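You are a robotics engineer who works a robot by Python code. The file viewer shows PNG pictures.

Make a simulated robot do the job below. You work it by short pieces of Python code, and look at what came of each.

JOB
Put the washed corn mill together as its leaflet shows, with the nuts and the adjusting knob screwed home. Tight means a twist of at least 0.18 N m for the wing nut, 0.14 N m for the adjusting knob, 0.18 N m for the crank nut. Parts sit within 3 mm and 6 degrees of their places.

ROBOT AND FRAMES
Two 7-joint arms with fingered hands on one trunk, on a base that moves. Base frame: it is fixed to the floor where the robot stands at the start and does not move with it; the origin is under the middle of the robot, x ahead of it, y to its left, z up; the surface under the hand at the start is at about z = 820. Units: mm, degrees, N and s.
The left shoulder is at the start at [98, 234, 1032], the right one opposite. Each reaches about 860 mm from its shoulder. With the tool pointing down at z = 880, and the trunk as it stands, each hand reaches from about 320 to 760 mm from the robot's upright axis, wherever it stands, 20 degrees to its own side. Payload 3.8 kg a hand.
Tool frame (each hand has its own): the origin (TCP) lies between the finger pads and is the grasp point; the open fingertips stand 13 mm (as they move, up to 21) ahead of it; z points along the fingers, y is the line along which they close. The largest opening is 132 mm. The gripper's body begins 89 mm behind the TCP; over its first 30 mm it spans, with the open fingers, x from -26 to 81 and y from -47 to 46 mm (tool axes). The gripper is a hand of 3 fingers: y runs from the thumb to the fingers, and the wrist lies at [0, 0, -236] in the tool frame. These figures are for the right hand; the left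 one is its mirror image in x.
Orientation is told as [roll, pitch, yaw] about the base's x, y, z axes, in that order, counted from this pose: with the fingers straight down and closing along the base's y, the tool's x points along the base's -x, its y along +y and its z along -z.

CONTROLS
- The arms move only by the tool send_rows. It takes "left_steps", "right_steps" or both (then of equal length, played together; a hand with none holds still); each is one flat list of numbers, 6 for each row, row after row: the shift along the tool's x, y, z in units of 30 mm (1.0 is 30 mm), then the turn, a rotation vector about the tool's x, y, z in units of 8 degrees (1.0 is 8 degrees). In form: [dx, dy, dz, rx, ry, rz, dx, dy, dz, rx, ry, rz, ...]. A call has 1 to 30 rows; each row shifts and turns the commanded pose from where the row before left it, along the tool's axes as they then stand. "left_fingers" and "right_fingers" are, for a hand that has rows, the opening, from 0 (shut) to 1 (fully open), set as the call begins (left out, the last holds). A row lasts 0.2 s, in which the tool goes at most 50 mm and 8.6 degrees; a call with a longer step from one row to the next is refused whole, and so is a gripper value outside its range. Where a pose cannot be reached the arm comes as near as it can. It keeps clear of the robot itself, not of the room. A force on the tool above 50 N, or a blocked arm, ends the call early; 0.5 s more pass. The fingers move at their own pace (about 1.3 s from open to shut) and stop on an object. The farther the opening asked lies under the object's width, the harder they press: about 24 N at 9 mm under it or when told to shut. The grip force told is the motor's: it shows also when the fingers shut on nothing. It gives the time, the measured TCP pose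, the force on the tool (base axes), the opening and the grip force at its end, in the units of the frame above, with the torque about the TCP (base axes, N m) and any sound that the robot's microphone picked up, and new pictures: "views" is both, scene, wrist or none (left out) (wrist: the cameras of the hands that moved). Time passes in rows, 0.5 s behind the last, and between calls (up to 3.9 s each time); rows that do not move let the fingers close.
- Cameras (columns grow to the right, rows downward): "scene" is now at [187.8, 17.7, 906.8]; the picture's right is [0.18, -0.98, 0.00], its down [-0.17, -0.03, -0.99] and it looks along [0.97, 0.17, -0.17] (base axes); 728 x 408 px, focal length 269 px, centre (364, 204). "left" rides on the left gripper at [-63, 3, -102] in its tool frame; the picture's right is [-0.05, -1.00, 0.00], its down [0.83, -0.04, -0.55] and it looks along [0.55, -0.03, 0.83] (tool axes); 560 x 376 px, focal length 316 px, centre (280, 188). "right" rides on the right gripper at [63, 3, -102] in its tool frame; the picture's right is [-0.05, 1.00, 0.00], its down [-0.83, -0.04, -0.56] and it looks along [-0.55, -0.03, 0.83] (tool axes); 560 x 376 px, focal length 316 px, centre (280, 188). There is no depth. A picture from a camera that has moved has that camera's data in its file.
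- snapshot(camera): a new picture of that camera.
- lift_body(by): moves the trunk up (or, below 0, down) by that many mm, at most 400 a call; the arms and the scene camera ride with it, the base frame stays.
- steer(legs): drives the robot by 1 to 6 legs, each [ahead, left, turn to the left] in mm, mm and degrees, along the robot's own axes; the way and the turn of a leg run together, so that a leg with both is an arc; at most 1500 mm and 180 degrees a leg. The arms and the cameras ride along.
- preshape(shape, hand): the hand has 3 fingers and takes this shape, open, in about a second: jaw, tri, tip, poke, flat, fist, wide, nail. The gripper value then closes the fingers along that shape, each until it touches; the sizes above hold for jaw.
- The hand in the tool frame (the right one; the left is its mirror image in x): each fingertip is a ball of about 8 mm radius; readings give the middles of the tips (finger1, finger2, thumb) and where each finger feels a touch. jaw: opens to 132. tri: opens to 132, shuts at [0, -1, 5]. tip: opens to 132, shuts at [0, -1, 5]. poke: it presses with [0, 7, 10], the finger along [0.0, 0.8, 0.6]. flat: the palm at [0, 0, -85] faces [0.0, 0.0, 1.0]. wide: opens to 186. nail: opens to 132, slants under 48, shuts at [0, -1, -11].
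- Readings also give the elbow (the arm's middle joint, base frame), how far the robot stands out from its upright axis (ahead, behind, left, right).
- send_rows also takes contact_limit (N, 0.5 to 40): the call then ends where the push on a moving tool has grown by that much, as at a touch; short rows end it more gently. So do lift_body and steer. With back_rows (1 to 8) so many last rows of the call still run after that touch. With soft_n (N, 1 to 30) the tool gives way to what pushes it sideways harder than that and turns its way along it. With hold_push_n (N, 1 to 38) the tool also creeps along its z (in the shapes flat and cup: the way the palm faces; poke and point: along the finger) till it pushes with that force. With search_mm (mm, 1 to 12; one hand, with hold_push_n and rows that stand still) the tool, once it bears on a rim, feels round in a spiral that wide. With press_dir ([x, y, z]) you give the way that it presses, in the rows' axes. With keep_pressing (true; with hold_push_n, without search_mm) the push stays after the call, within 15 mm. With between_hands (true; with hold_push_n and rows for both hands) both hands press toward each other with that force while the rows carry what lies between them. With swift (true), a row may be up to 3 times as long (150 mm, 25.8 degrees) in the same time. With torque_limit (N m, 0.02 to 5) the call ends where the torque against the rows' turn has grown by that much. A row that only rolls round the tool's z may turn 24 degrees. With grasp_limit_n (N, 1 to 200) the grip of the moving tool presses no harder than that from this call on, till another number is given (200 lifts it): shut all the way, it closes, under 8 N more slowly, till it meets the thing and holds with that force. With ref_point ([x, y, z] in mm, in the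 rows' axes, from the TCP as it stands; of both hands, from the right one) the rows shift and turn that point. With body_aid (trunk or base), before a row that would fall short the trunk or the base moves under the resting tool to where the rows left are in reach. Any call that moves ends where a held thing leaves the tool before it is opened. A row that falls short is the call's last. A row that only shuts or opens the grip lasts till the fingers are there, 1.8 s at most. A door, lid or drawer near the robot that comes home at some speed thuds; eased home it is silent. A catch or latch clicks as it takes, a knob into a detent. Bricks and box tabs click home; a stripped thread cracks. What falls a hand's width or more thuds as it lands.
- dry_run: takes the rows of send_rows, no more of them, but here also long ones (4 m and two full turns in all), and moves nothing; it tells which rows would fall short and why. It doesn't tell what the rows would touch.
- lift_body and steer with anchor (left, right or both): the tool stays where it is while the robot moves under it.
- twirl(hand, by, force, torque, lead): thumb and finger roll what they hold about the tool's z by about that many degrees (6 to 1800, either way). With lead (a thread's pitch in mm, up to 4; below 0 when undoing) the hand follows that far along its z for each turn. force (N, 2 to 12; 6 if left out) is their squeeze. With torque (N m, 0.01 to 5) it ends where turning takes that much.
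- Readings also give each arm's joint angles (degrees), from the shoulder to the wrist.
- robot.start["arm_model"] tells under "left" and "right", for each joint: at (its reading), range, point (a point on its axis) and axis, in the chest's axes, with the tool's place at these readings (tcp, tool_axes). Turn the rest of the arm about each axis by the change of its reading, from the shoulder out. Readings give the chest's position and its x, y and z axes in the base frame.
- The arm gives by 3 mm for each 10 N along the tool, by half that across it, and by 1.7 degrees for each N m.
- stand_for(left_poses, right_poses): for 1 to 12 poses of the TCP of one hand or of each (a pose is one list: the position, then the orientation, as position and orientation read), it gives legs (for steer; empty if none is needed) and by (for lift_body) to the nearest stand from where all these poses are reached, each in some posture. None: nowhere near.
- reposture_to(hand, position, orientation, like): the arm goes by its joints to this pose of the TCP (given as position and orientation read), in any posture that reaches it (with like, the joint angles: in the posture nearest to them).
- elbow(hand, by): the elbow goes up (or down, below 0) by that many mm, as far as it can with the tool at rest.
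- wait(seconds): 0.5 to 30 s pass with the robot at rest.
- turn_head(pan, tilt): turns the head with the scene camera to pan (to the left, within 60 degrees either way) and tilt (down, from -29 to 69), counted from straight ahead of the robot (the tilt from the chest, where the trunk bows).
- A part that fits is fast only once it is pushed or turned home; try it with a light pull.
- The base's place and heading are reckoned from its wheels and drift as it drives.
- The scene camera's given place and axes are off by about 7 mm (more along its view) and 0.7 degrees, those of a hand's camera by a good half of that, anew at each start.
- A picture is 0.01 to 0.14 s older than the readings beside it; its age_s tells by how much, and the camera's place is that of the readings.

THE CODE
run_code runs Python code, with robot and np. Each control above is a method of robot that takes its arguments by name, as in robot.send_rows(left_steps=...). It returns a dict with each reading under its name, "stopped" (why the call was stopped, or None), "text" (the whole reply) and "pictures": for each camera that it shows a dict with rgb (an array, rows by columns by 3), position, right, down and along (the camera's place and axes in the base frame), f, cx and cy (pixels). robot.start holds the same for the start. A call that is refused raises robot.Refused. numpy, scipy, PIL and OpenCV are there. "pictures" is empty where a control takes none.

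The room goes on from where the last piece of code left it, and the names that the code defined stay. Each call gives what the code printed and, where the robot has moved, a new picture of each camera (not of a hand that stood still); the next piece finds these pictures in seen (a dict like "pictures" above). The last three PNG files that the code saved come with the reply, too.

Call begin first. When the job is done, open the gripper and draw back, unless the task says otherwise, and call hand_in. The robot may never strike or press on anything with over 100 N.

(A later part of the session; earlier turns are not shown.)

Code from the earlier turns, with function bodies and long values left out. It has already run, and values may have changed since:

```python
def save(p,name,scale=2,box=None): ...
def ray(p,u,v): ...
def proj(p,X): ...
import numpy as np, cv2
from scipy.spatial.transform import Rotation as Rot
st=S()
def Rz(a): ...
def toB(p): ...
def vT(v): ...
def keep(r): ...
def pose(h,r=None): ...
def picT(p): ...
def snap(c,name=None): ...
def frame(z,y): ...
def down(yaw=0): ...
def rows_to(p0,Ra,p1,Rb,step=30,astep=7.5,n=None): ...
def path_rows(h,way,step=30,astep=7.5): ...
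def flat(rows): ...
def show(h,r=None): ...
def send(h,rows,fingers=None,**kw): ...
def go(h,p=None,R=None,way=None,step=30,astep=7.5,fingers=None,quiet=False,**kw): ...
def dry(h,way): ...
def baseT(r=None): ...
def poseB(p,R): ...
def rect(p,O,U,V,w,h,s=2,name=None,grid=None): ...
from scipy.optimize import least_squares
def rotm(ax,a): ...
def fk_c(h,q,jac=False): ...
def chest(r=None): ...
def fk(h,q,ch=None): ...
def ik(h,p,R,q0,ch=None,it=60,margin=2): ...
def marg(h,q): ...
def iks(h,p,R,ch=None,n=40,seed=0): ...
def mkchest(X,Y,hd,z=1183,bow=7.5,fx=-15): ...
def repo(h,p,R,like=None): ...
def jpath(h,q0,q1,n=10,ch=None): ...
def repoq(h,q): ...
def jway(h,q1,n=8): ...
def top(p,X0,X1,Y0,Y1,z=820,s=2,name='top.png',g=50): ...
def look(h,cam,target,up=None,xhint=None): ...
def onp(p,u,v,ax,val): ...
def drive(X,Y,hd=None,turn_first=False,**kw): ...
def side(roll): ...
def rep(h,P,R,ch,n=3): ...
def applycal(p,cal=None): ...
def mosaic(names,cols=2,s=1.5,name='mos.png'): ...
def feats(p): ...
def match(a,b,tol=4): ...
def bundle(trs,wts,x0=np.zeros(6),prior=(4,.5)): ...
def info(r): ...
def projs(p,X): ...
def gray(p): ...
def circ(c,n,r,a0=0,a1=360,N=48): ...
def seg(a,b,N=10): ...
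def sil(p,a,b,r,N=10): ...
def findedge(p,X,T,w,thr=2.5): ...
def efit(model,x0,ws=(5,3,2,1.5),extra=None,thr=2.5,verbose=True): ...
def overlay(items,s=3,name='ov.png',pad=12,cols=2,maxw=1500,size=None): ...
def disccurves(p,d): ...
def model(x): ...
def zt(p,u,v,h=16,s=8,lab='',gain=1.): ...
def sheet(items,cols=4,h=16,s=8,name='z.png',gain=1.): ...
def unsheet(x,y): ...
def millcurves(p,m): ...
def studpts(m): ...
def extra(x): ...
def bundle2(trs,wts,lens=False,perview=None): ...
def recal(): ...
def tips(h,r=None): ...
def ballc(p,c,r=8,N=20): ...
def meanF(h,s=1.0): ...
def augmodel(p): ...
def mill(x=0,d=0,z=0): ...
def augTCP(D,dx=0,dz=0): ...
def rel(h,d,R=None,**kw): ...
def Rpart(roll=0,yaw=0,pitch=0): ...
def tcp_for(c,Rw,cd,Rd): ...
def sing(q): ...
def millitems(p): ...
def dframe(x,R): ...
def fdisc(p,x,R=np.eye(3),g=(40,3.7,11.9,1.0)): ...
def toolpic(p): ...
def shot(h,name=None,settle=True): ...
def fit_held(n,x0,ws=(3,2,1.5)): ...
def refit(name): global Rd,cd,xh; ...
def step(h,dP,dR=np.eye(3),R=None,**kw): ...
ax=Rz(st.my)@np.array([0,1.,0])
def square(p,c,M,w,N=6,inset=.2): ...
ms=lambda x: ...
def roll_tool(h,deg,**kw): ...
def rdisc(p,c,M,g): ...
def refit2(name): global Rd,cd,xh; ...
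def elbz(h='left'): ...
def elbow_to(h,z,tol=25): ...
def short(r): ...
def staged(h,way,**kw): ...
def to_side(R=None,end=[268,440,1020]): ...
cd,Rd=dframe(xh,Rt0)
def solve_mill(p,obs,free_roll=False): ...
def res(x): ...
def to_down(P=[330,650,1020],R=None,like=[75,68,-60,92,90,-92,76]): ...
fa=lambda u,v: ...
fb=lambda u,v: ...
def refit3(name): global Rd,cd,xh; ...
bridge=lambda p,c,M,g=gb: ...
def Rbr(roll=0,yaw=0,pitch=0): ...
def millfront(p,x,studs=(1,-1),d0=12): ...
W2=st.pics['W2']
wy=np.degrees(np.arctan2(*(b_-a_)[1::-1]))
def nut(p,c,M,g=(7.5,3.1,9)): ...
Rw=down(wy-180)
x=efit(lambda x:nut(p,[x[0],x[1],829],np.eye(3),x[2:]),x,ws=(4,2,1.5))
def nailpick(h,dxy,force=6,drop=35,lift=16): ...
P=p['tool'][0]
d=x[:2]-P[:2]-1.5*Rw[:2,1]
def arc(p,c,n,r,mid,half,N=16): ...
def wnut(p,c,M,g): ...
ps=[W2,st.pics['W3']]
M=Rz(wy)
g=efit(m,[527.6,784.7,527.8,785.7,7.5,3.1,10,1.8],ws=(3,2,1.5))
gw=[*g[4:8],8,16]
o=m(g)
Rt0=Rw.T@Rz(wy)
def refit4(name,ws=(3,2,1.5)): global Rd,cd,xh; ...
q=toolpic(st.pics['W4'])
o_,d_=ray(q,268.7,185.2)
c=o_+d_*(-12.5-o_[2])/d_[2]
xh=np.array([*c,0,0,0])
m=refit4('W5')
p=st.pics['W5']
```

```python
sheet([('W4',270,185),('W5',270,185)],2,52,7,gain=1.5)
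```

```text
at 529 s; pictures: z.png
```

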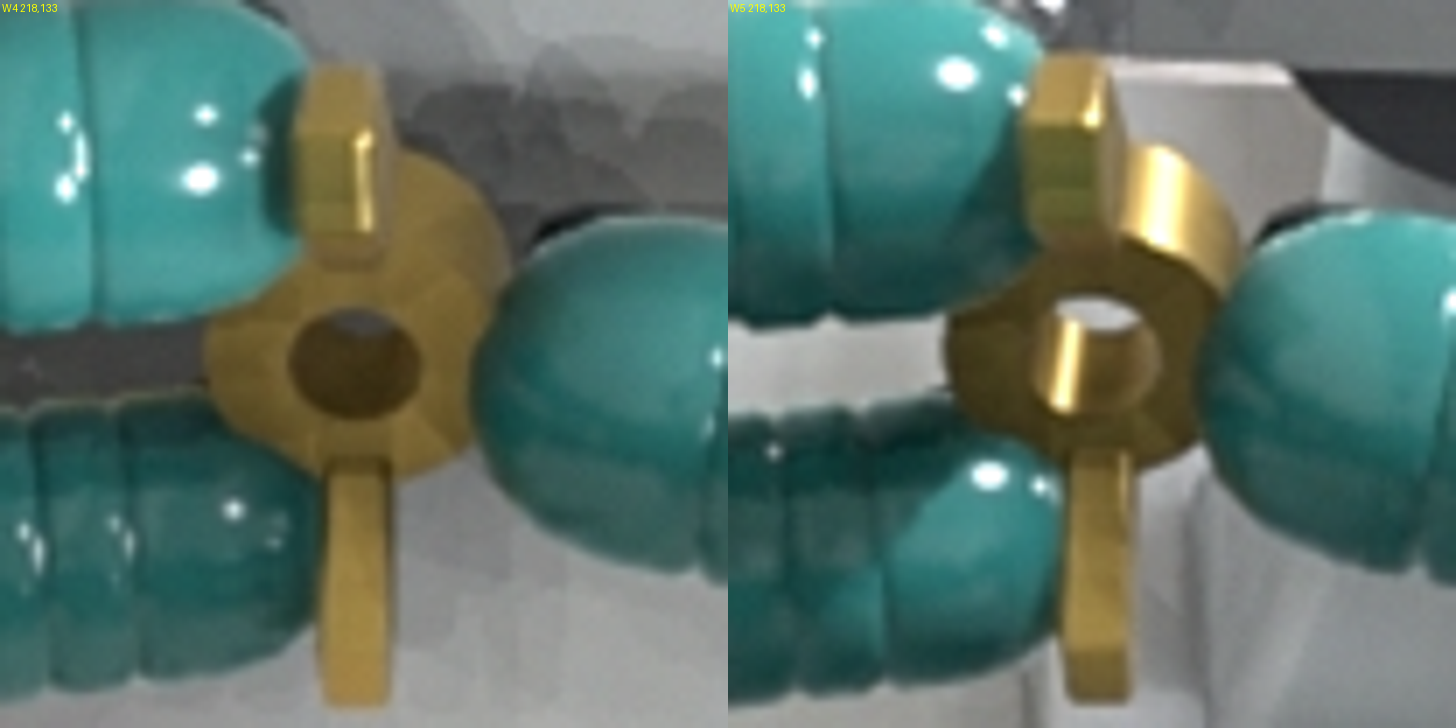

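```python
def wnut(p,c,M,g=None):
    rb,rh,h=7.47,3.17,8.7;n=M[:,2];cam=p['position']-c
    return [(p,*circ(c,n,rb,N=40)),(p,*circ(c,n,rh,N=28)),arc(p,c-h*n,n,rb,cam,75,24),arc(p,c-h*n,n,rh,-cam,40,8)]
def fitnut(name,hole,up,lo,z0=-12):
    global xh,Rd,cd
    q=toolpic(st.pics[name])
    def ex(x):
        c,M=dframe(x,Rt0);return np.r_[2*(proj(q,c+M@[-14.3,0,8.3])-up),2*(proj(q,c+M@[14.3,0,8.3])-lo),proj(q,c)-hole]
    o_,d_=ray(q,*hole);c=o_+d_*(z0-o_[2])/d_[2]
    x=least_squares(lambda x:np.r_[ex(x),x[3:]*.05,(x[2]-z0)*.3],[*c,0,0,0]).x
    m=lambda x:wnut(q,*dframe(x,Rt0));xh=efit(m,x,ws=(3,2,1.5),extra=ex);print(name,x.round(1),xh.round(2).tolist(),efit.sd.round(2).tolist(),ex(xh).round(1))
    cd,Rd=dframe(xh,Rt0);return m(xh)
o=fitnut('W4',unsheet(355,364)[1:],unsheet(330,155)[1:],unsheet(357,678)[1:])
o+=fitnut('W5',unsheet(1095,355)[1:],unsheet(1058,147)[1:],unsheet(1099,675)[1:]);overlay(o,s=10,pad=10);print(Rd.round(3).tolist())
```

```text
fit n 83 med 0.147
W4 [ 2.   1.  -7.2  1.7 -6.7  4.4] [-0.9, 0.9, -12.5, 3.13, -2.15, 3.27] [0.23, 0.03, 0.37, 0.53, 0.45, 0.4] [-0.   6.3 -2.3  7.1  0.1  0.2]
fit n 73 med 0.197
W5 [ 0.8  0.4 -8.3  3.3 -6.   5.8] [-1.32, 0.36, -12.24, 3.09, -4.62, 5.57] [0.28, 0.03, 0.45, 0.31, 0.41, 0.17] [0.1 1.5 0.1 5.8 0.  0.1]
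[[0.992, -0.099, -0.078], [-0.095, -0.994, 0.058], [-0.083, -0.05, -0.995]]
at 529 s; pictures: ov.png
```

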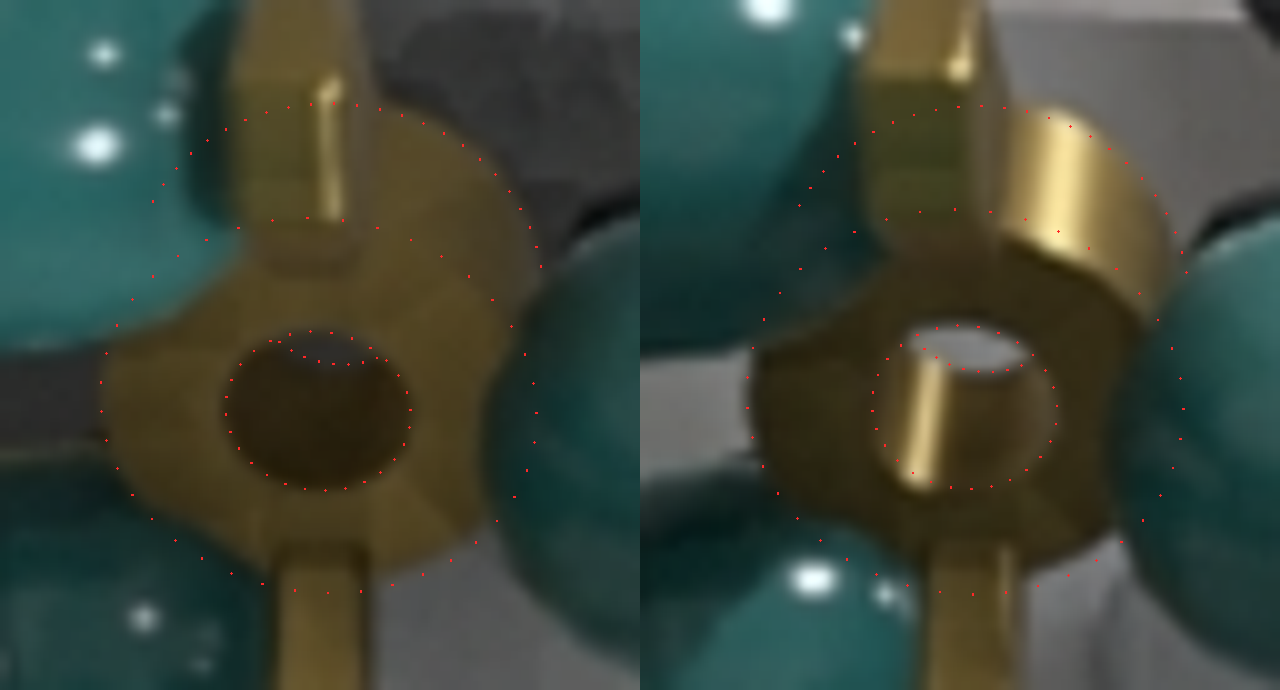

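```python
def nutpose(sx,d,roll,dx=0,dz=0):
    """TCP pose: nut's axis on the stud's axis, its base at d; roll as in side()"""
    n=Rd[:,2];Rs=Rz(st.my)@side(roll)
    v=Rs@n;k=np.cross(v,ax);R=Rot.from_rotvec(k/np.linalg.norm(k)*np.arcsin(np.linalg.norm(k))).as_matrix()@Rs
    return mill(sx*58+dx,d+st.nh,dz)-R@cd,R
st.nh=8.7
p=st.pics['W5'];print(proj(p,mill(58,58.5)),proj(p,mill(-58,58.5)),proj(p,mill(0,45.5,-.6)))
sheet([('W5',261,131),('W5',447,137),('W5',352,131)],3,14,12,gain=1.4)
P,R=nutpose(1,100,-55);P2,R2=nutpose(1,71,-105)
r=go('left',way=[(P,R),(P2+[0,12,0],R2),(P2,R2)],step=10,contact_limit=4);info(r);p=shot('left','W6')
print(proj(p,mill(58,58.5)));save(p,'a.png',5,(190,90,370,270))
```

```text
[259.8 136.2] [447.3 143.3] [350.3 132. ]
left t=533.2 p=[315.2 375.3 988. ] z=[0.076, -0.994, -0.081] y=[-0.267, 0.058, -0.962] F=[-0.6  0.4 -0.9] M=[0.03, -0.02, 0.0] w=4.7 g=7.1 elb=[167. 877. 967.] q=[43.2, 28.4, -24.6, 80.8, 87.7, -24.3, 148.9] 
    left_touch [[-10.3, 3.3, -11.2], [10.0, 1.9, -11.3], [-1.6, -6.3, -12.2]]
  > left joints allow a turn about the tool's z of: [320.0, -20.0]
[274.  158.1]
at 534 s; pictures: scene, left, z.png, a.png
```

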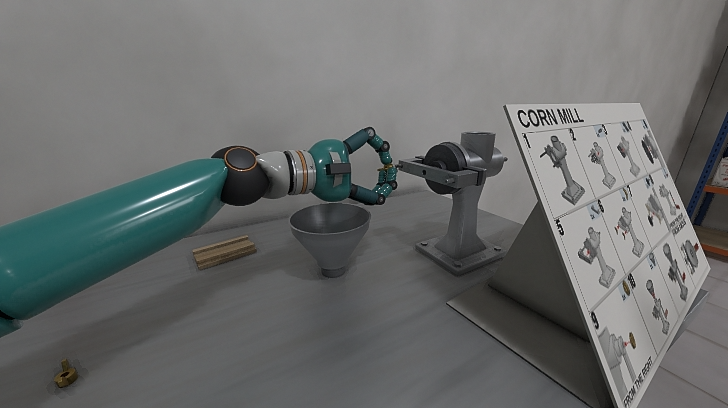

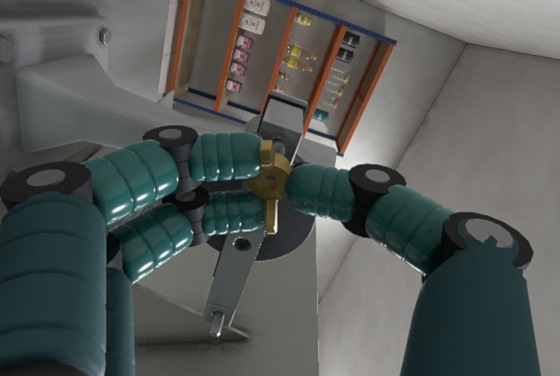

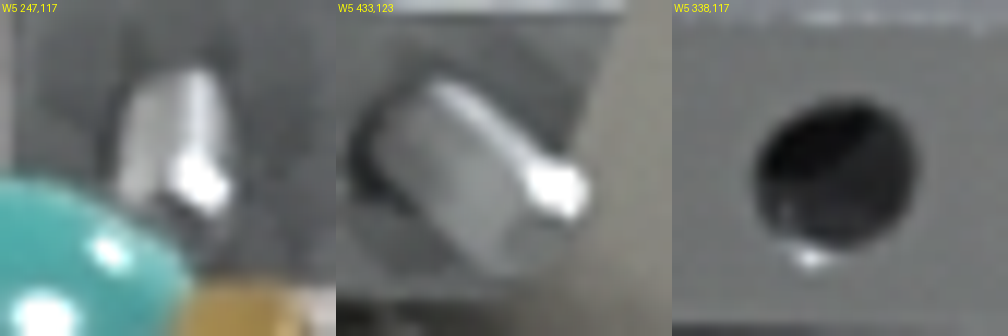

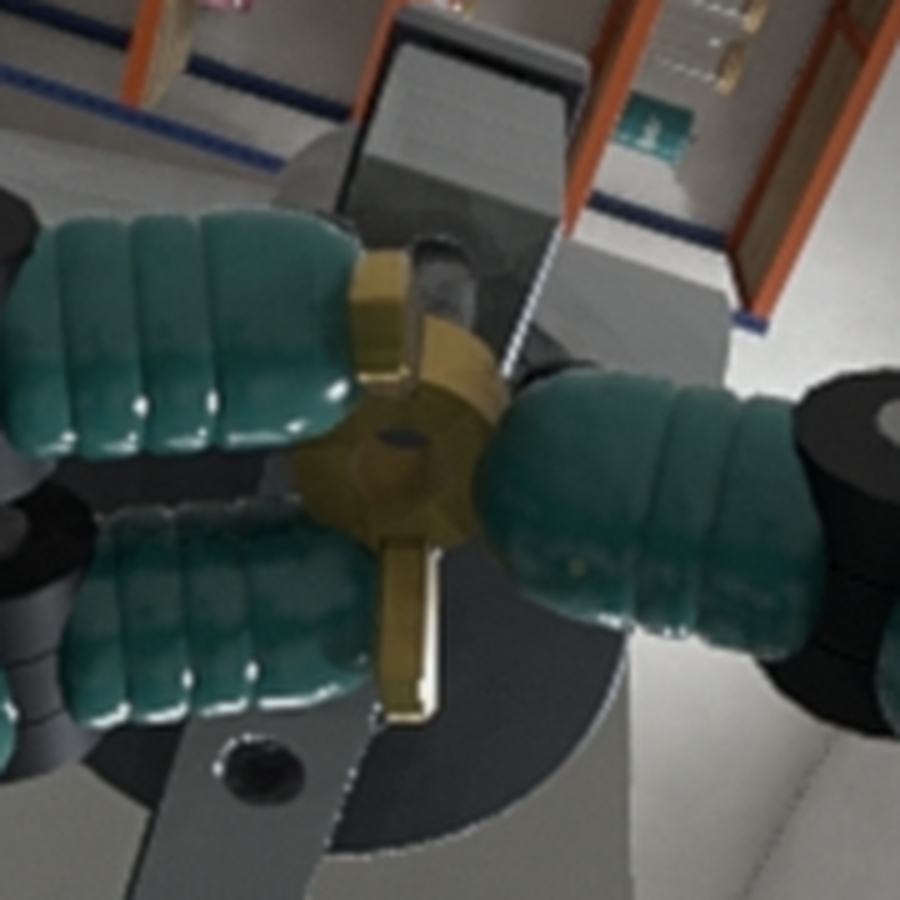

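```python
def brfront(p,x,yaw=None):
    O=np.array(x[:3]);M=Rz(st.my if yaw is None else yaw);a=M[:,1];P=lambda x_,d,z=0:O+M@[x_,d,z];o=[];D=45.5;h=8.75;s0=-.5
    for z in (h,-h): o.append(seg(P(-64,D,z+s0),P(64,D,z+s0),50))
    for s in (1,-1):
        o.append(seg(P(s*66.6,D,-h+2),P(s*66.6,D,h-3),10))
        o+=sil(p,P(s*58,48),P(s*58,55),3.0,5)
    o.append(circ(P(0,D,s0),a,4.1,N=20))
    return [(p,X,T) for X,T in o]
def locate(p,x0=None,ws=(6,4,2,1.5)):
    x=efit(lambda x:brfront(p,x),st.O if x0 is None else x0,ws=ws);print('O',x.round(2).tolist(),efit.sd.round(2).tolist());return x
x5=locate(st.pics['W5'],st.O+[0,0,1]);x6=locate(st.pics['W6'],x5)
o=fitnut('W6',(190+398/5,90+470/5),(190+378/5,90+312/5),(190+404/5,90+703/5))
overlay(brfront(st.pics['W5'],x5)+brfront(st.pics['W6'],x6)+o,s=4,cols=2,size=1000)
```

```text
fit n 151 med 0.137
O [259.55, 311.75, 989.84] [0.06, 0.17, 0.07]
fit n 110 med 0.197
O [260.16, 308.32, 988.84] [0.07, 0.14, 0.03]
fit n 71 med 0.357
W6 [ 0.4  0.7 -9.3  1.  -8.7  5.3] [-0.31, 0.81, -10.61, 6.41, -3.34, 1.6] [0.38, 0.07, 0.61, 0.86, 0.45, 0.7] [ -0.    7.1 -10.4   0.9  -0.4  -0.3]
at 534 s; pictures: ov.png
```

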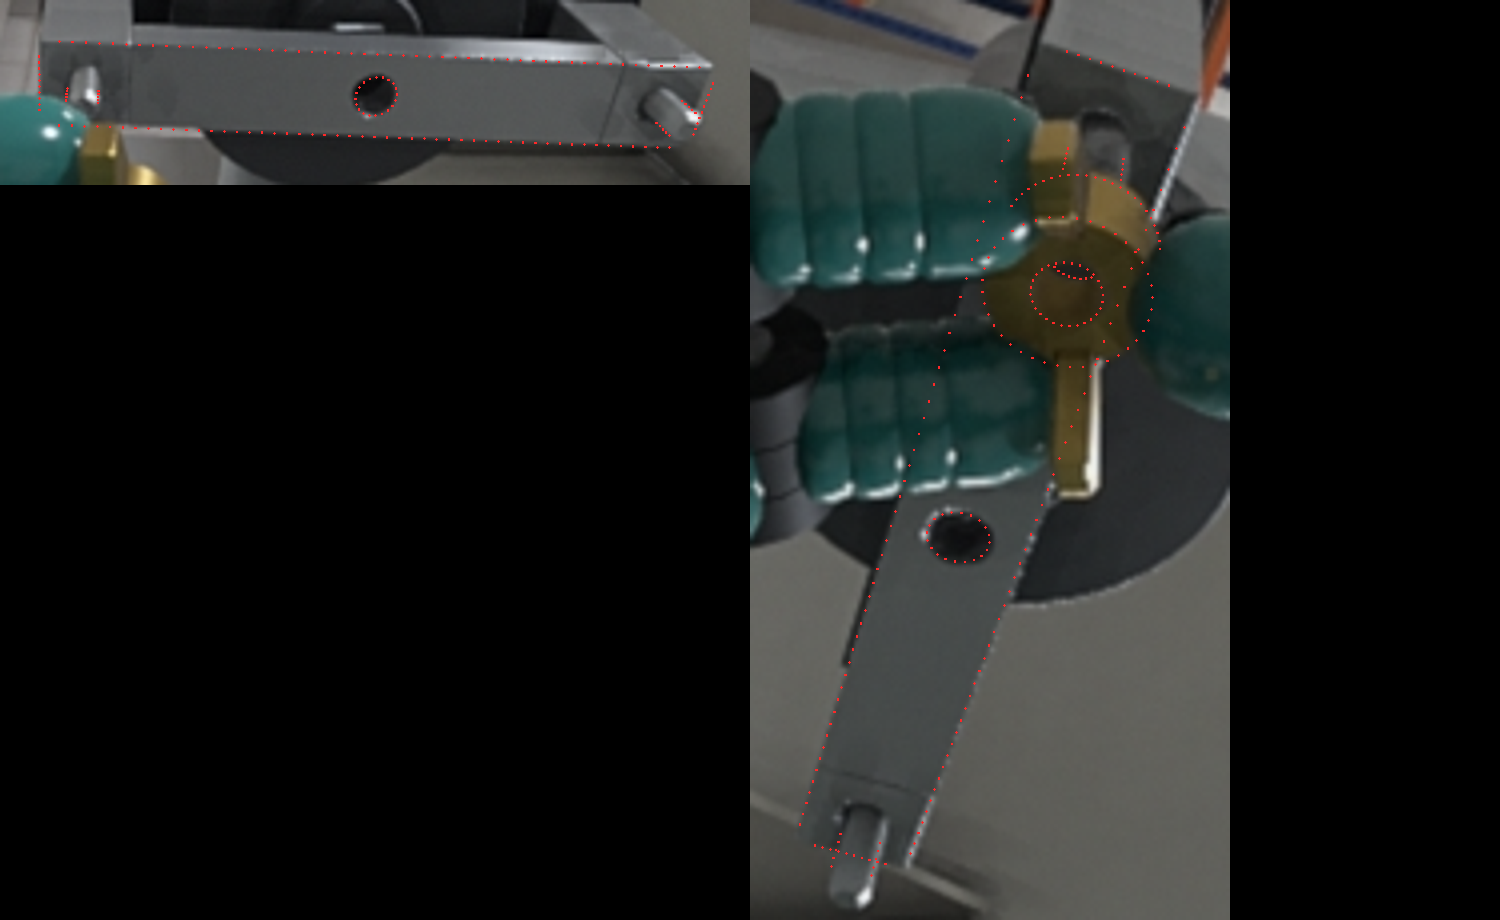

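```python
xh=np.array([-0.8,0.7,-11.7,4,-3.5,3]);cd,Rd=dframe(xh,Rt0)
P0,R0_=st.pics['W6']['tool'];st.O=x6.copy()
def nutrel(p=None):
    P0,R0_=(p or {'tool':pose('left')})['tool'];M=Rz(st.my).T
    return M@(P0+R0_@(cd-st.nh*Rd[:,2])-st.O),M@R0_@Rd[:,2]
b,n=nutrel(st.pics['W6']);print(b,n.round(3).tolist())
r=step('left',Rz(st.my)@[58-b[0],-6,-b[2]],quiet=True)
r=step('left',-16*ax,step=1,contact_limit=2);print(meanF('left'))
p=shot('left','W7');print(nutrel(p));sheet([('W7',272,170)],1,60,7,gain=1.5)
```

```text
[56.7 69.5  0.1] [-0.022, 1.0, -0.003]
left t=536.5 p=[316.3 363.  990.2] z=[0.076, -0.994, -0.081] y=[-0.265, 0.058, -0.963] F=[-0.4  0.   0. ] M=[-0.04, -0.01, -0.01] w=4.5 g=5.9 elb=[167. 865. 971.] q=[44.8, 26.9, -24.7, 78.2, 88.1, -24.3, 147.6] STOP stopped in row 8 (left hand): the force on the tool changed by as much as was asked; the commanded pose now lies on the row's line, as far along as the tool got
    left_touch [[-10.9, 4.2, -10.3], [9.0, 2.1, -10.7], [-2.4, -6.6, -12.2]]
(array([-1.3, -0.6,  0.7]), array([-0., -0., -0.]))
(array([57. , 57.6,  1.6]), array([-0.,  1., -0.]))
at 538 s; pictures: scene, left, z.png
```

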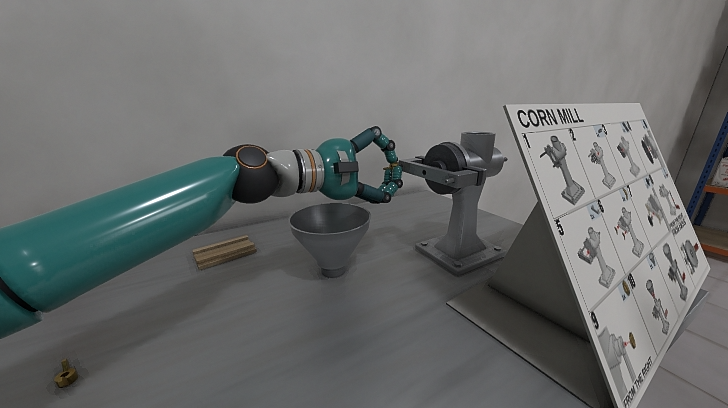

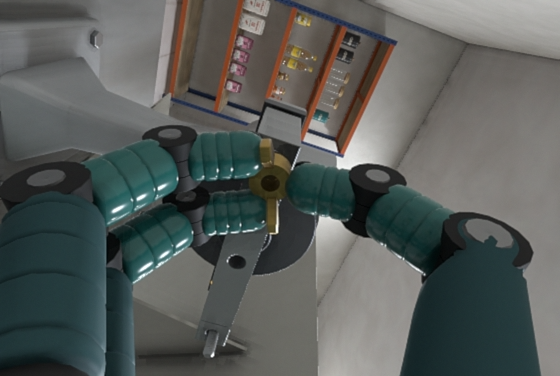

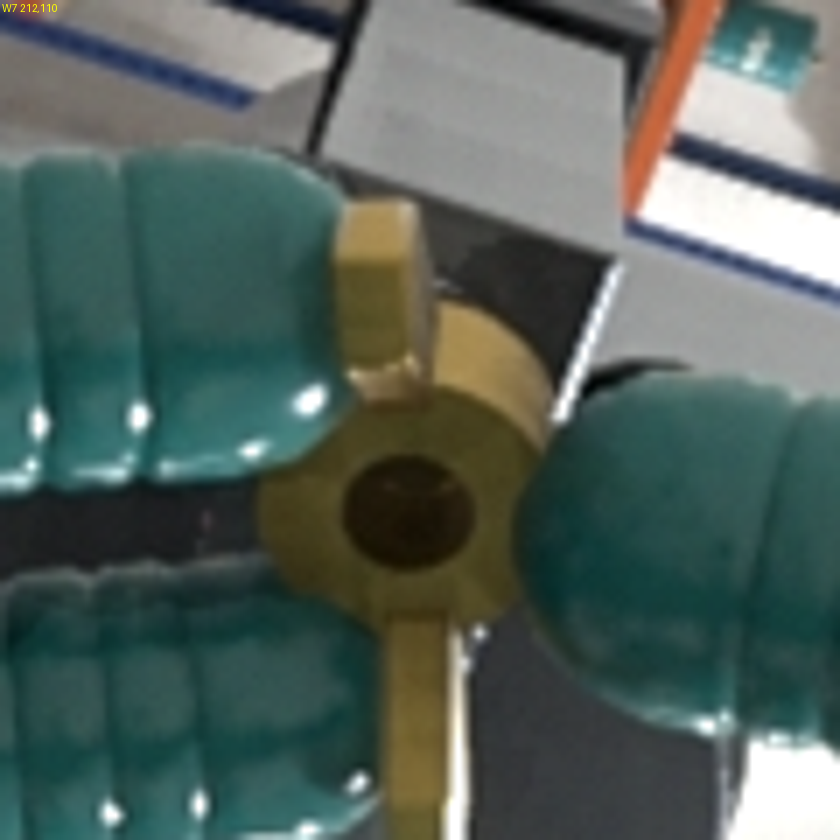

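```python
P0,R0_=pose('left');pd=[float(v) for v in R0_.T@(-ax)]
r=send('left',[[0]*6]*5,hold_push_n=3,search_mm=2,press_dir=pd);show('left');info(r)
p=shot('left','W8');print(nutrel(p));x=locate(p);sheet([('W8',272,170)],1,60,7,gain=1.5)
```

```text
left t=556.4 p=[316.4 355.5 990.4] z=[0.071, -0.994, -0.077] y=[-0.264, 0.056, -0.963] F=[-1.5  2.4 -0.6] M=[-0.02, 0.01, 0.02] w=5.8 g=8.5 elb=[162. 853. 973.] q=[45.8, 25.1, -23.7, 75.9, 89.1, -25.4, 145.0] 
    left_touch [[-9.4, 5.0, -12.3], [9.8, 2.5, -11.7], [-2.2, -7.1, -11.7]]
    the left tool went since the first touch [-1.4, -0.1, 0.2]
  > left_mean force: [1.82, 0.97, -0.26]
  > right_mean force: [-0.09, -0.04, -0.03]
  > left joints allow a turn about the tool's z of: [310.0, -30.0]
  > the left tool went since the first touch: [-1.4, -0.1, 0.2]
(array([56.8, 49.4,  1.3]), array([-0.,  1., -0.]))
fit n 114 med 0.326
O [259.27, 309.43, 989.22] [0.08, 0.12, 0.03]
at 557 s; pictures: scene, left, z.png
```

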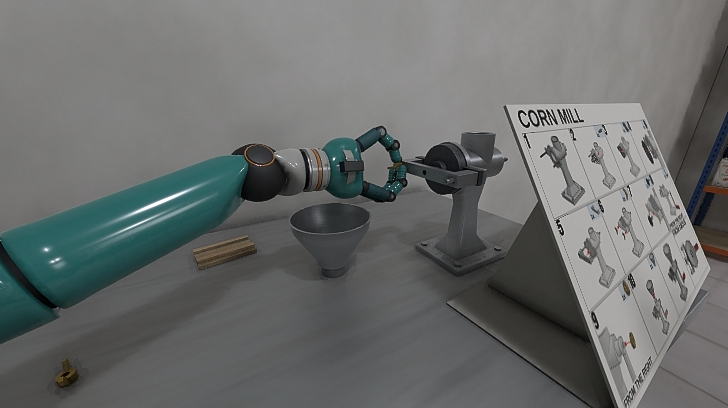

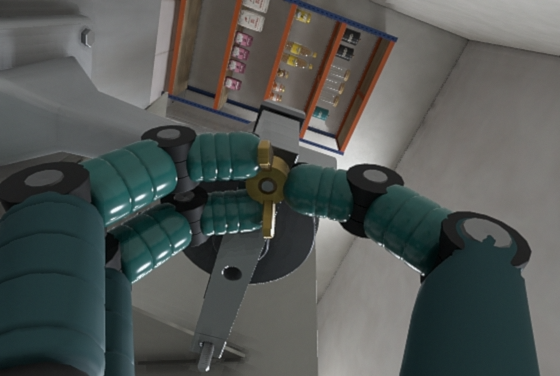

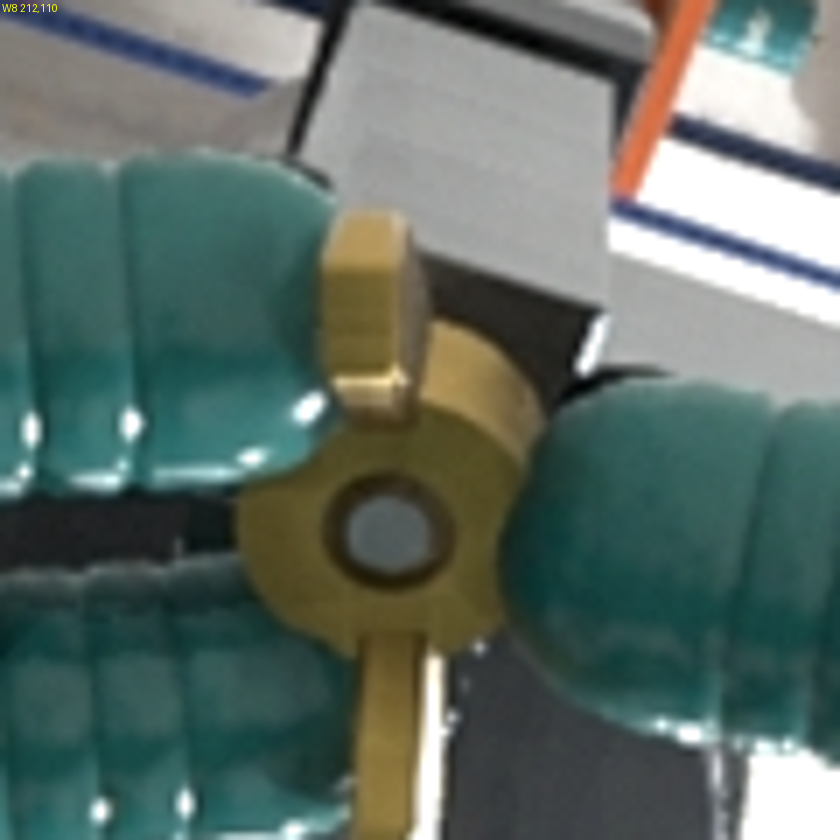

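```python
def turn(h,deg,ref,axis_T,push=None,tl=None,per=8,lead=0,**kw):
    """turn about the line through ref (tool frame) along axis_T (table frame), right-handed"""
    P0,R0_=pose(h);a=R0_.T@np.array(axis_T,float);n=int(np.ceil(abs(deg)/per));out=None
    row=list(a*lead*deg/360/n/30)+list(a*deg/n/8)
    k=dict(ref_point=[float(v) for v in ref],**kw)
    if push: k.update(hold_push_n=push,press_dir=[float(v) for v in a])
    if tl: k['torque_limit']=tl
    return send(h,[row]*n,**k)
def rollnow(h='left'):
    R=Rz(st.my).T@pose(h)[1];return np.degrees(np.arctan2(R[2,1],R[0,1]))
q=toolpic(st.pics['W8']);o_,d_=ray(q,267.6,186.1);c=o_+d_*(-12.3-o_[2])/d_[2];print(c)
P0,R0_=pose('left');ref=c+4*(R0_.T@-ax);print(ref,rollnow())
r=turn('left',110,ref,-ax,push=3,tl=0.2);show('left');info(r);print(rollnow())
p=shot('left','W9');sheet([('W9',272,170)],1,60,7,gain=1.5)
```

```text
[ -0.4   1.3 -12.3]
[-0.1  1.1 -8.3] -105.19354390605427
left t=560.1 p=[316.9 355.1 989.6] z=[0.073, -0.994, 0.085] y=[0.993, 0.08, 0.085] F=[ 1.3  2.1 -0.8] M=[-0.0, 0.02, -0.03] w=4.0 g=8.5 elb=[118. 825. 939.] q=[41.5, 13.5, -9.4, 70.9, 100.0, -31.6, 9.1] 
    left_touch [[-11.7, 5.0, -11.2], [9.4, 2.1, -11.3], [-1.3, -6.1, -11.8]]
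  > left joints allow a turn about the tool's z of: [180.0, -200.0]
4.89981293630547
at 561 s; pictures: scene, left, z.png
```

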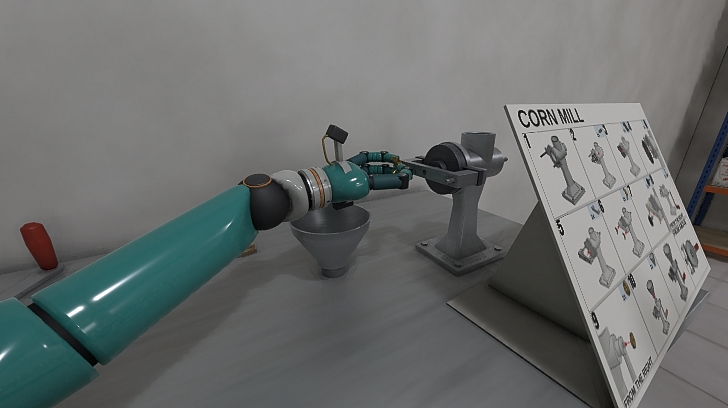

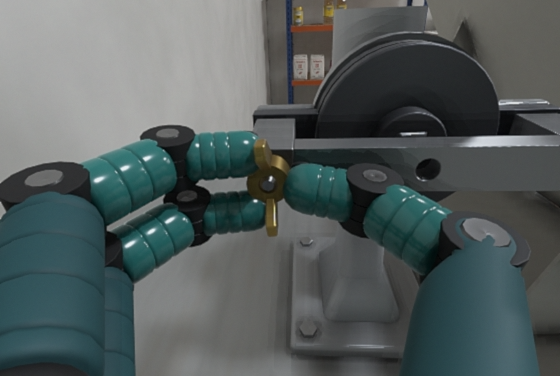

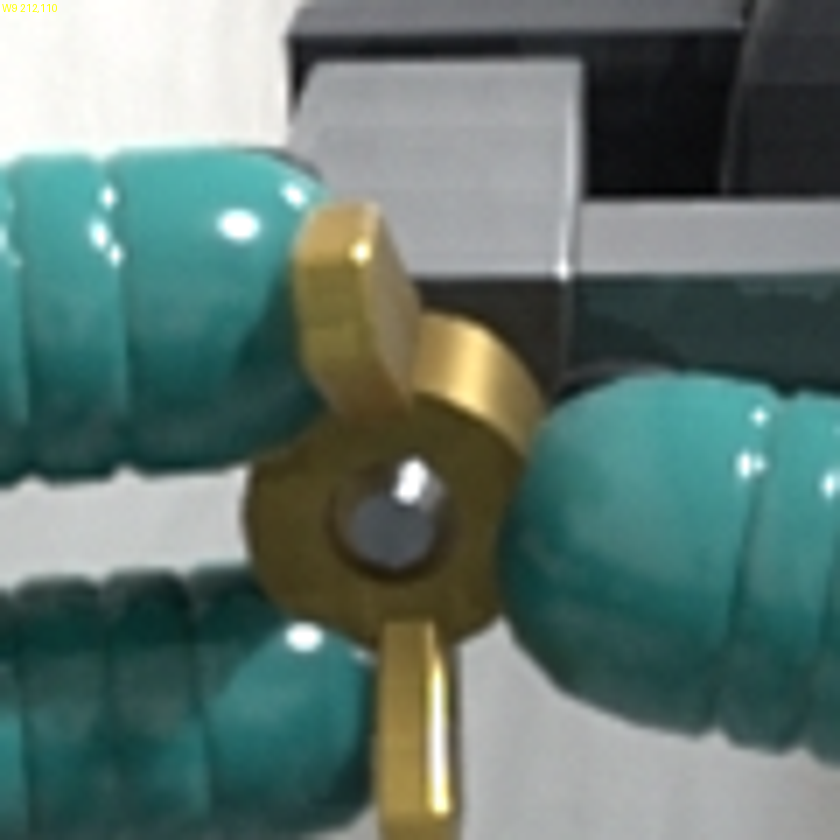

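```python
elbow_to('left',990)
r=turn('left',90,ref,-ax,push=3,tl=0.2);show('left');info(r);print(rollnow())
r=step('left',5*ax,step=.7,contact_limit=3);print(meanF('left'))
p=shot('left','W10');sheet([('W10',272,170)],1,60,7,gain=1.5)
```

```text
left t=564.9 p=[317.5 353.6 989.8] z=[-0.063, -0.997, 0.054] y=[-0.091, 0.059, 0.994] F=[2.  2.5 1.4] M=[0.03, 0.03, -0.06] w=4.7 g=7.6 elb=[159. 833. 970.] q=[47.6, 21.8, -19.5, 63.5, 119.5, -35.5, -89.4] 
    left_touch [[-11.0, 5.3, -12.2], [8.9, 2.2, -11.3], [-2.3, -5.3, -12.1]]
  > left joints allow a turn about the tool's z of: [80.0, -280.0]
95.15316205071447
left t=566.6 p=[316.5 355.2 990.2] z=[-0.064, -0.997, 0.052] y=[-0.087, 0.058, 0.995] F=[ 2.1 -1.4  0.2] M=[0.0, 0.01, -0.01] w=4.3 g=8.3 elb=[159. 833. 970.] q=[47.5, 21.9, -19.3, 63.7, 119.3, -35.7, -89.1] STOP stopped in row 6 (left hand): the force on the tool changed by as much as was asked; the commanded pose now lies on the row's line, as far along as the tool got
    left_touch [[-11.1, 5.2, -10.5], [9.5, 1.8, -10.3], [-1.2, -6.9, -12.1]]
(array([ 2.1, -1.1,  1.2]), array([-0. ,  0.1, -0. ]))
at 568 s; pictures: scene, left, z.png
```

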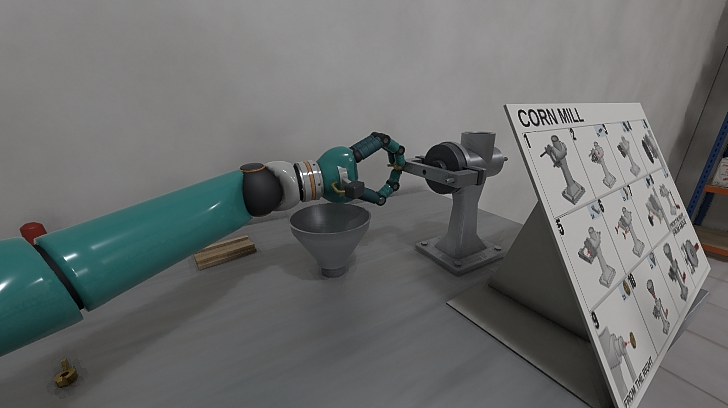

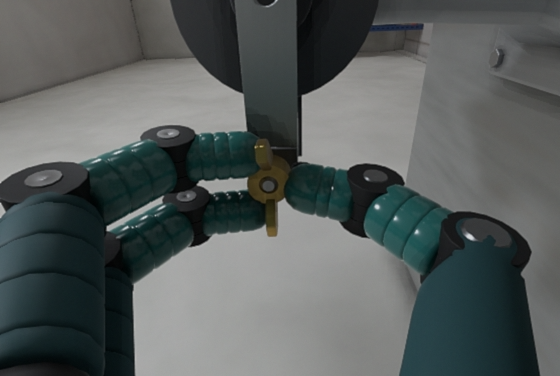

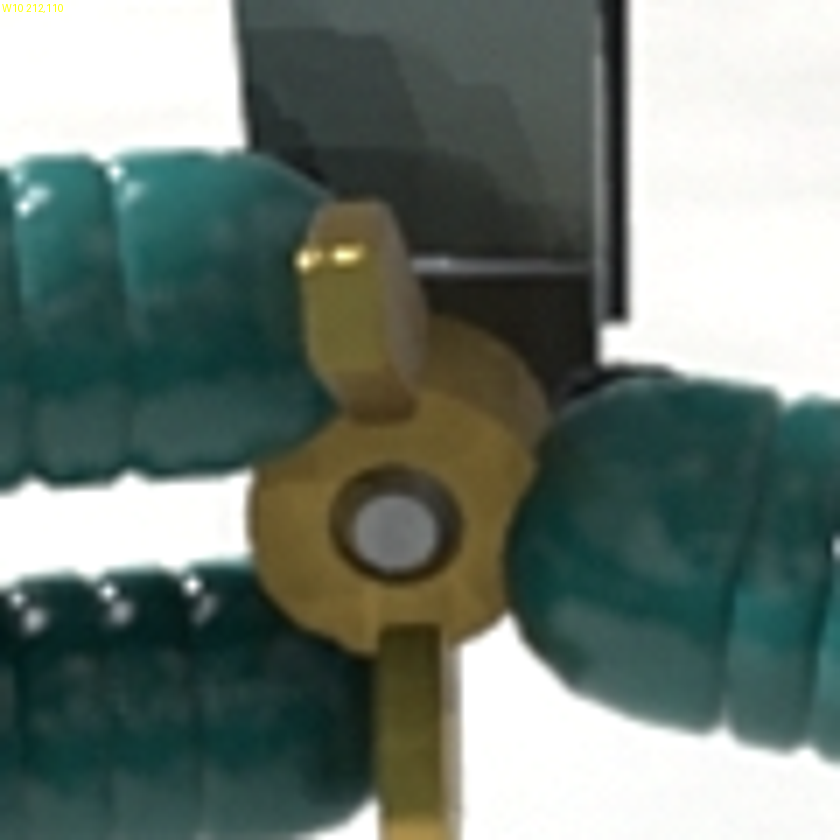

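```python
x=locate(p);P0,R0_=p['tool'];q=toolpic(p);o_,d_=ray(q,268.7,184.5);c=o_+d_*(-12-o_[2])/d_[2]
NC=pose('left')[0]+R0_@c;print('nut top',NC,Rz(st.my).T@(NC-x))
r=send('left',[[0]*6]*2,fingers=0.32);show('left')
ref=np.array([0,1.3,-12.]);Rs=Rz(st.my)@side(90);P0,R0_=pose('left')
r=step('left',(P0+R0_@c-Rs@ref)-P0,Rs@R0_.T,step=2,astep=2)
def torq(h='left',s=1):
    F,M=meanF(h,s);return F,M
def stroke(h,ref,axis,back=180,fwd=180,op=0.32,grip=10,tl=0.2,adv=0.5,ez=985):
    r=send(h,[[0]*6],fingers=op)
    r=turn(h,-back,ref,axis,contact_limit=None) if False else turn(h,-back,ref,axis)
    if short(r): print('back short');show(h);info(r);return r
    if ez and elbz(h)<ez-30: elbow_to(h,ez)
    r=send(h,[[0]*6]*2,fingers=0,grasp_limit_n=grip);w=r[h+'_gripper_width'];F0=vT(r[h+'_force'])
    r=turn(h,fwd,ref,axis,tl=tl,lead=adv*2)
    F,M=meanF(h,.8);print(f'w={w} roll={rollnow(h):.0f} P={pose(h)[0]} F0={F0} F={F} M={M@axis:.3f} elb={elbz(h):.0f} stop={r["stopped"]}');
    if short(r): info(r)
    return r
r=stroke('left',ref,-ax);p=shot('left','W11',settle=False);sheet([('W11',272,170)],1,60,7,gain=1.5)
```

```text
fit n 45 med 0.165
O [257.59, 313.09, 989.78] [0.19, 0.28, 0.03]
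nut top [316.3 367.3 990.4] [59.7 53.2  0.6]
left t=569.6 p=[315.2 355.1 988.9] z=[-0.064, -0.997, 0.05] y=[-0.087, 0.056, 0.995] F=[ 0.4 -0.   0.1] M=[-0.0, 0.03, -0.02] w=41.4 g=0.1 elb=[157. 835. 972.] q=[47.3, 21.8, -19.4, 63.9, 119.2, -35.6, -89.0] 
left t=570.7 p=[315.3 355.6 986. ] z=[0.012, -1.0, 0.007] y=[0.003, 0.007, 1.0] F=[-0.6 -0.5  1.3] M=[0.03, -0.02, -0.02] w=41.5 g=0.1 elb=[167. 851. 973.] q=[46.6, 25.5, -25.4, 70.3, 114.8, -25.9, -74.6] 
w=4.5 roll=90 P=[317.3 355.4 989. ] F0=[ 0.8 -1.1  0.5] F=[ 4.8 -2.6  3.5] M=-0.061 elb=952 stop=None
at 584 s; pictures: scene, left, z.png
```

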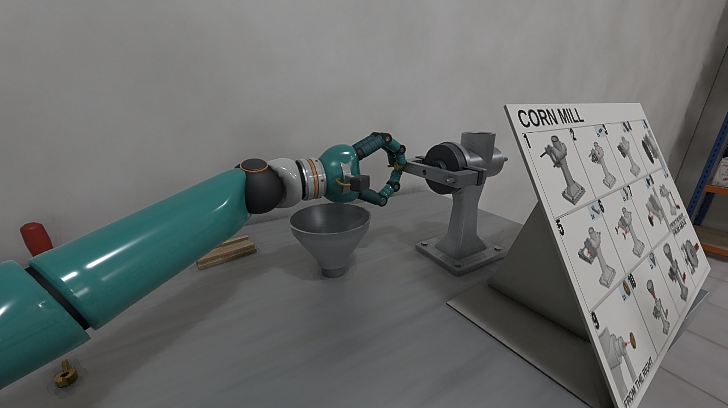

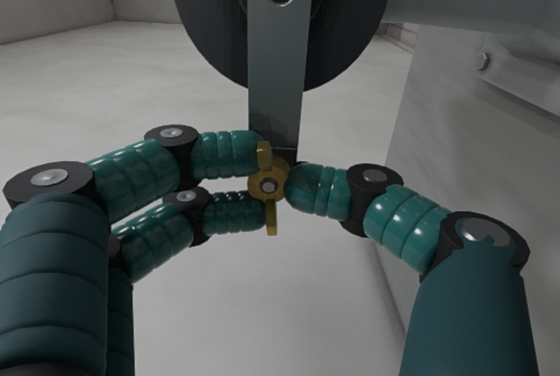

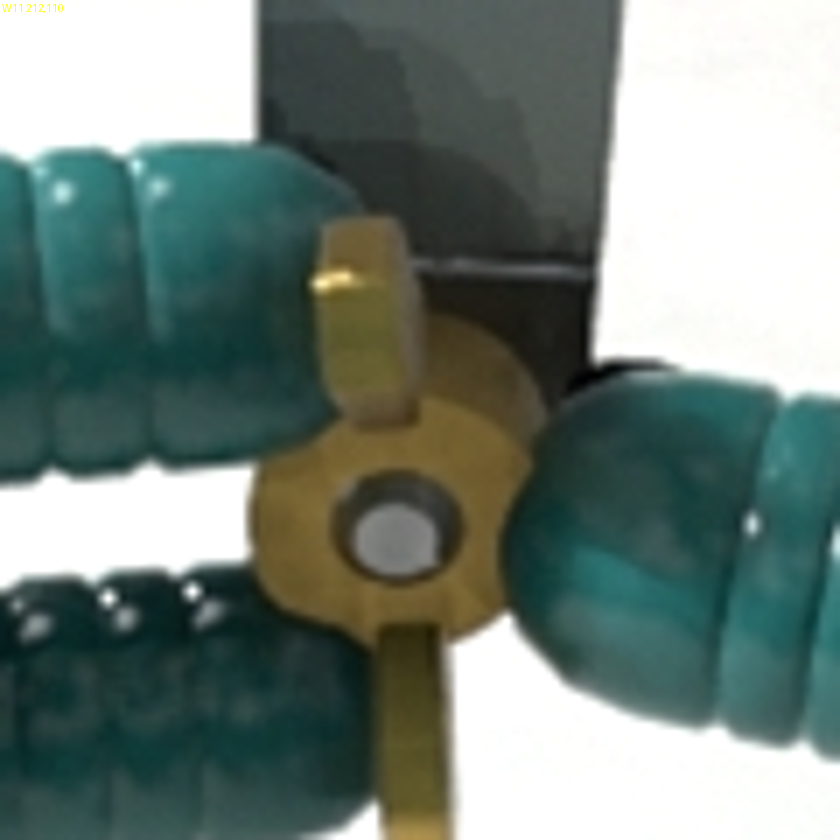

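```python
def trim(h,F,k=0.09,dax=0):
    Fl=F-ax*(F@ax);return step(h,np.clip(Fl*k,-1,1)+dax*ax,quiet=True)
F=np.array([4.8,-2.6,3.5])
for i in range(7):
    send('left',[[0]*6],fingers=0.32);trim('left',F,dax=0.0 if i<2 else 0.6)
    r=stroke('left',ref,-ax,adv=0.62,tl=0.17)
    F=vT(st.last['left_force'])
    if short(r): break
p=shot('left','W12',settle=False);sheet([('W12',272,170)],1,60,7,gain=1.5)
```

```text
w=5.0 roll=90 P=[317.4 354.2 988.9] F0=[-0.3 -1.1  0.2] F=[ 2.3 -1.5  5. ] M=-0.023 elb=954 stop=None
w=3.9 roll=90 P=[316.5 355.8 989.8] F0=[-0.4 -0.4  0.1] F=[ 2.2 -0.1  1.2] M=-0.010 elb=949 stop=None
w=4.1 roll=90 P=[317.5 355.5 989.7] F0=[-1.8  0.3  0.4] F=[ 1.1 -0.8  2.1] M=-0.035 elb=952 stop=None
w=5.1 roll=90 P=[317.3 356.1 988.7] F0=[-1.3 -0.3  0.2] F=[ 3.  -1.   2.5] M=-0.051 elb=952 stop=None
w=4.5 roll=90 P=[317.  356.9 989.4] F0=[-1.7  0.1  0.6] F=[0.5 3.4 2.8] M=-0.048 elb=948 stop=None
w=5.4 roll=90 P=[315.9 357.8 988.9] F0=[-1.3  1.6 -0.2] F=[ 0.5 -0.3  3.3] M=-0.043 elb=949 stop=None
w=4.3 roll=63 P=[317.9 359.5 990.3] F0=[-1.8  1.2  0.7] F=[0.7 1.  0.8] M=-0.109 elb=947 stop=stopped in row 21 (left hand): the torque grew by the amount asked; the commanded pose is now the measured one
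  > left joints allow a turn about the tool's z of: [120.0, -250.0]
  > stopped in row 21 (left hand): the torque grew by the amount asked; the commanded pose is now the measured one
at 695 s; pictures: scene, left, z.png
```

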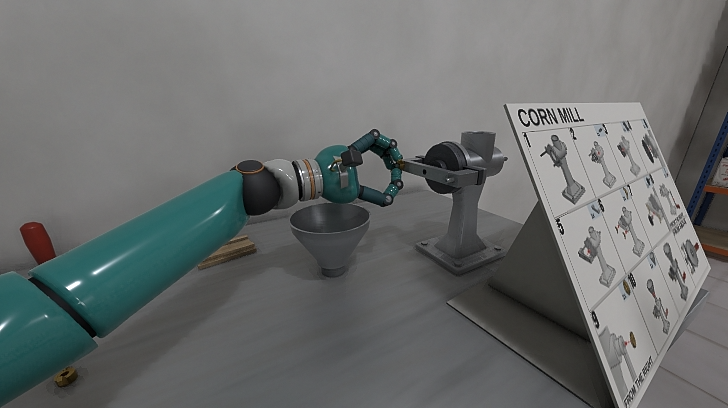

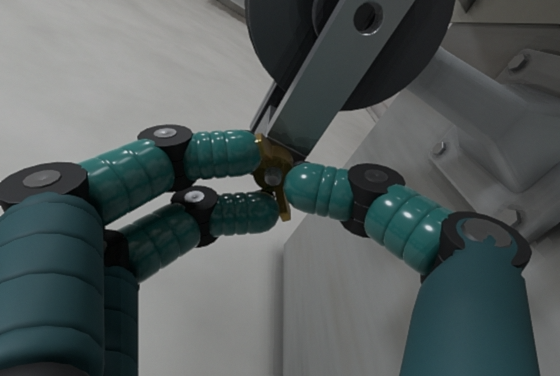

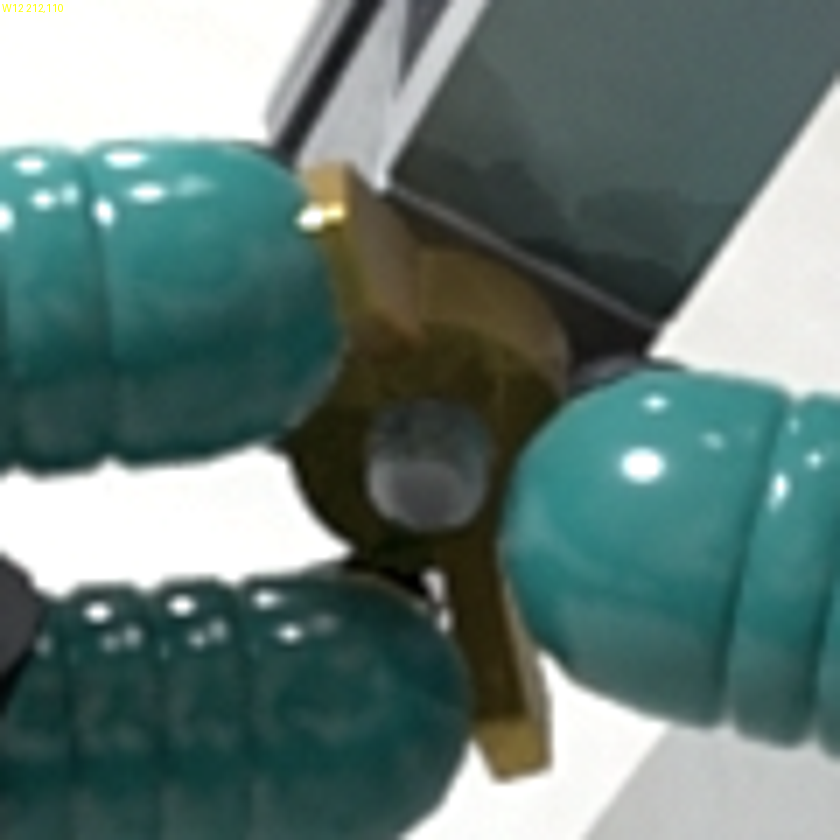

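```python
r=send('left',[[0]*6],fingers=0.32);r=turn('left',-14,ref,-ax)
p=shot('left','W13');x=locate(p,st.O+[0,2,1]);P0,R0_=p['tool'];print('TCP rel',Rz(st.my).T@(P0-x))
F0,M0=meanF('left',3);print(F0,M0@-ax)
sheet([('W13',272,170)],1,60,7,gain=1.5)
```

```text
fit n 91 med 0.207
O [259.65, 310.71, 989.61] [0.05, 0.17, 0.06]
TCP rel [57.8 47.2  0.7]
[-0.4 -0.1  0.4] 0.0030070579950427327
at 701 s; pictures: scene, left, z.png
```

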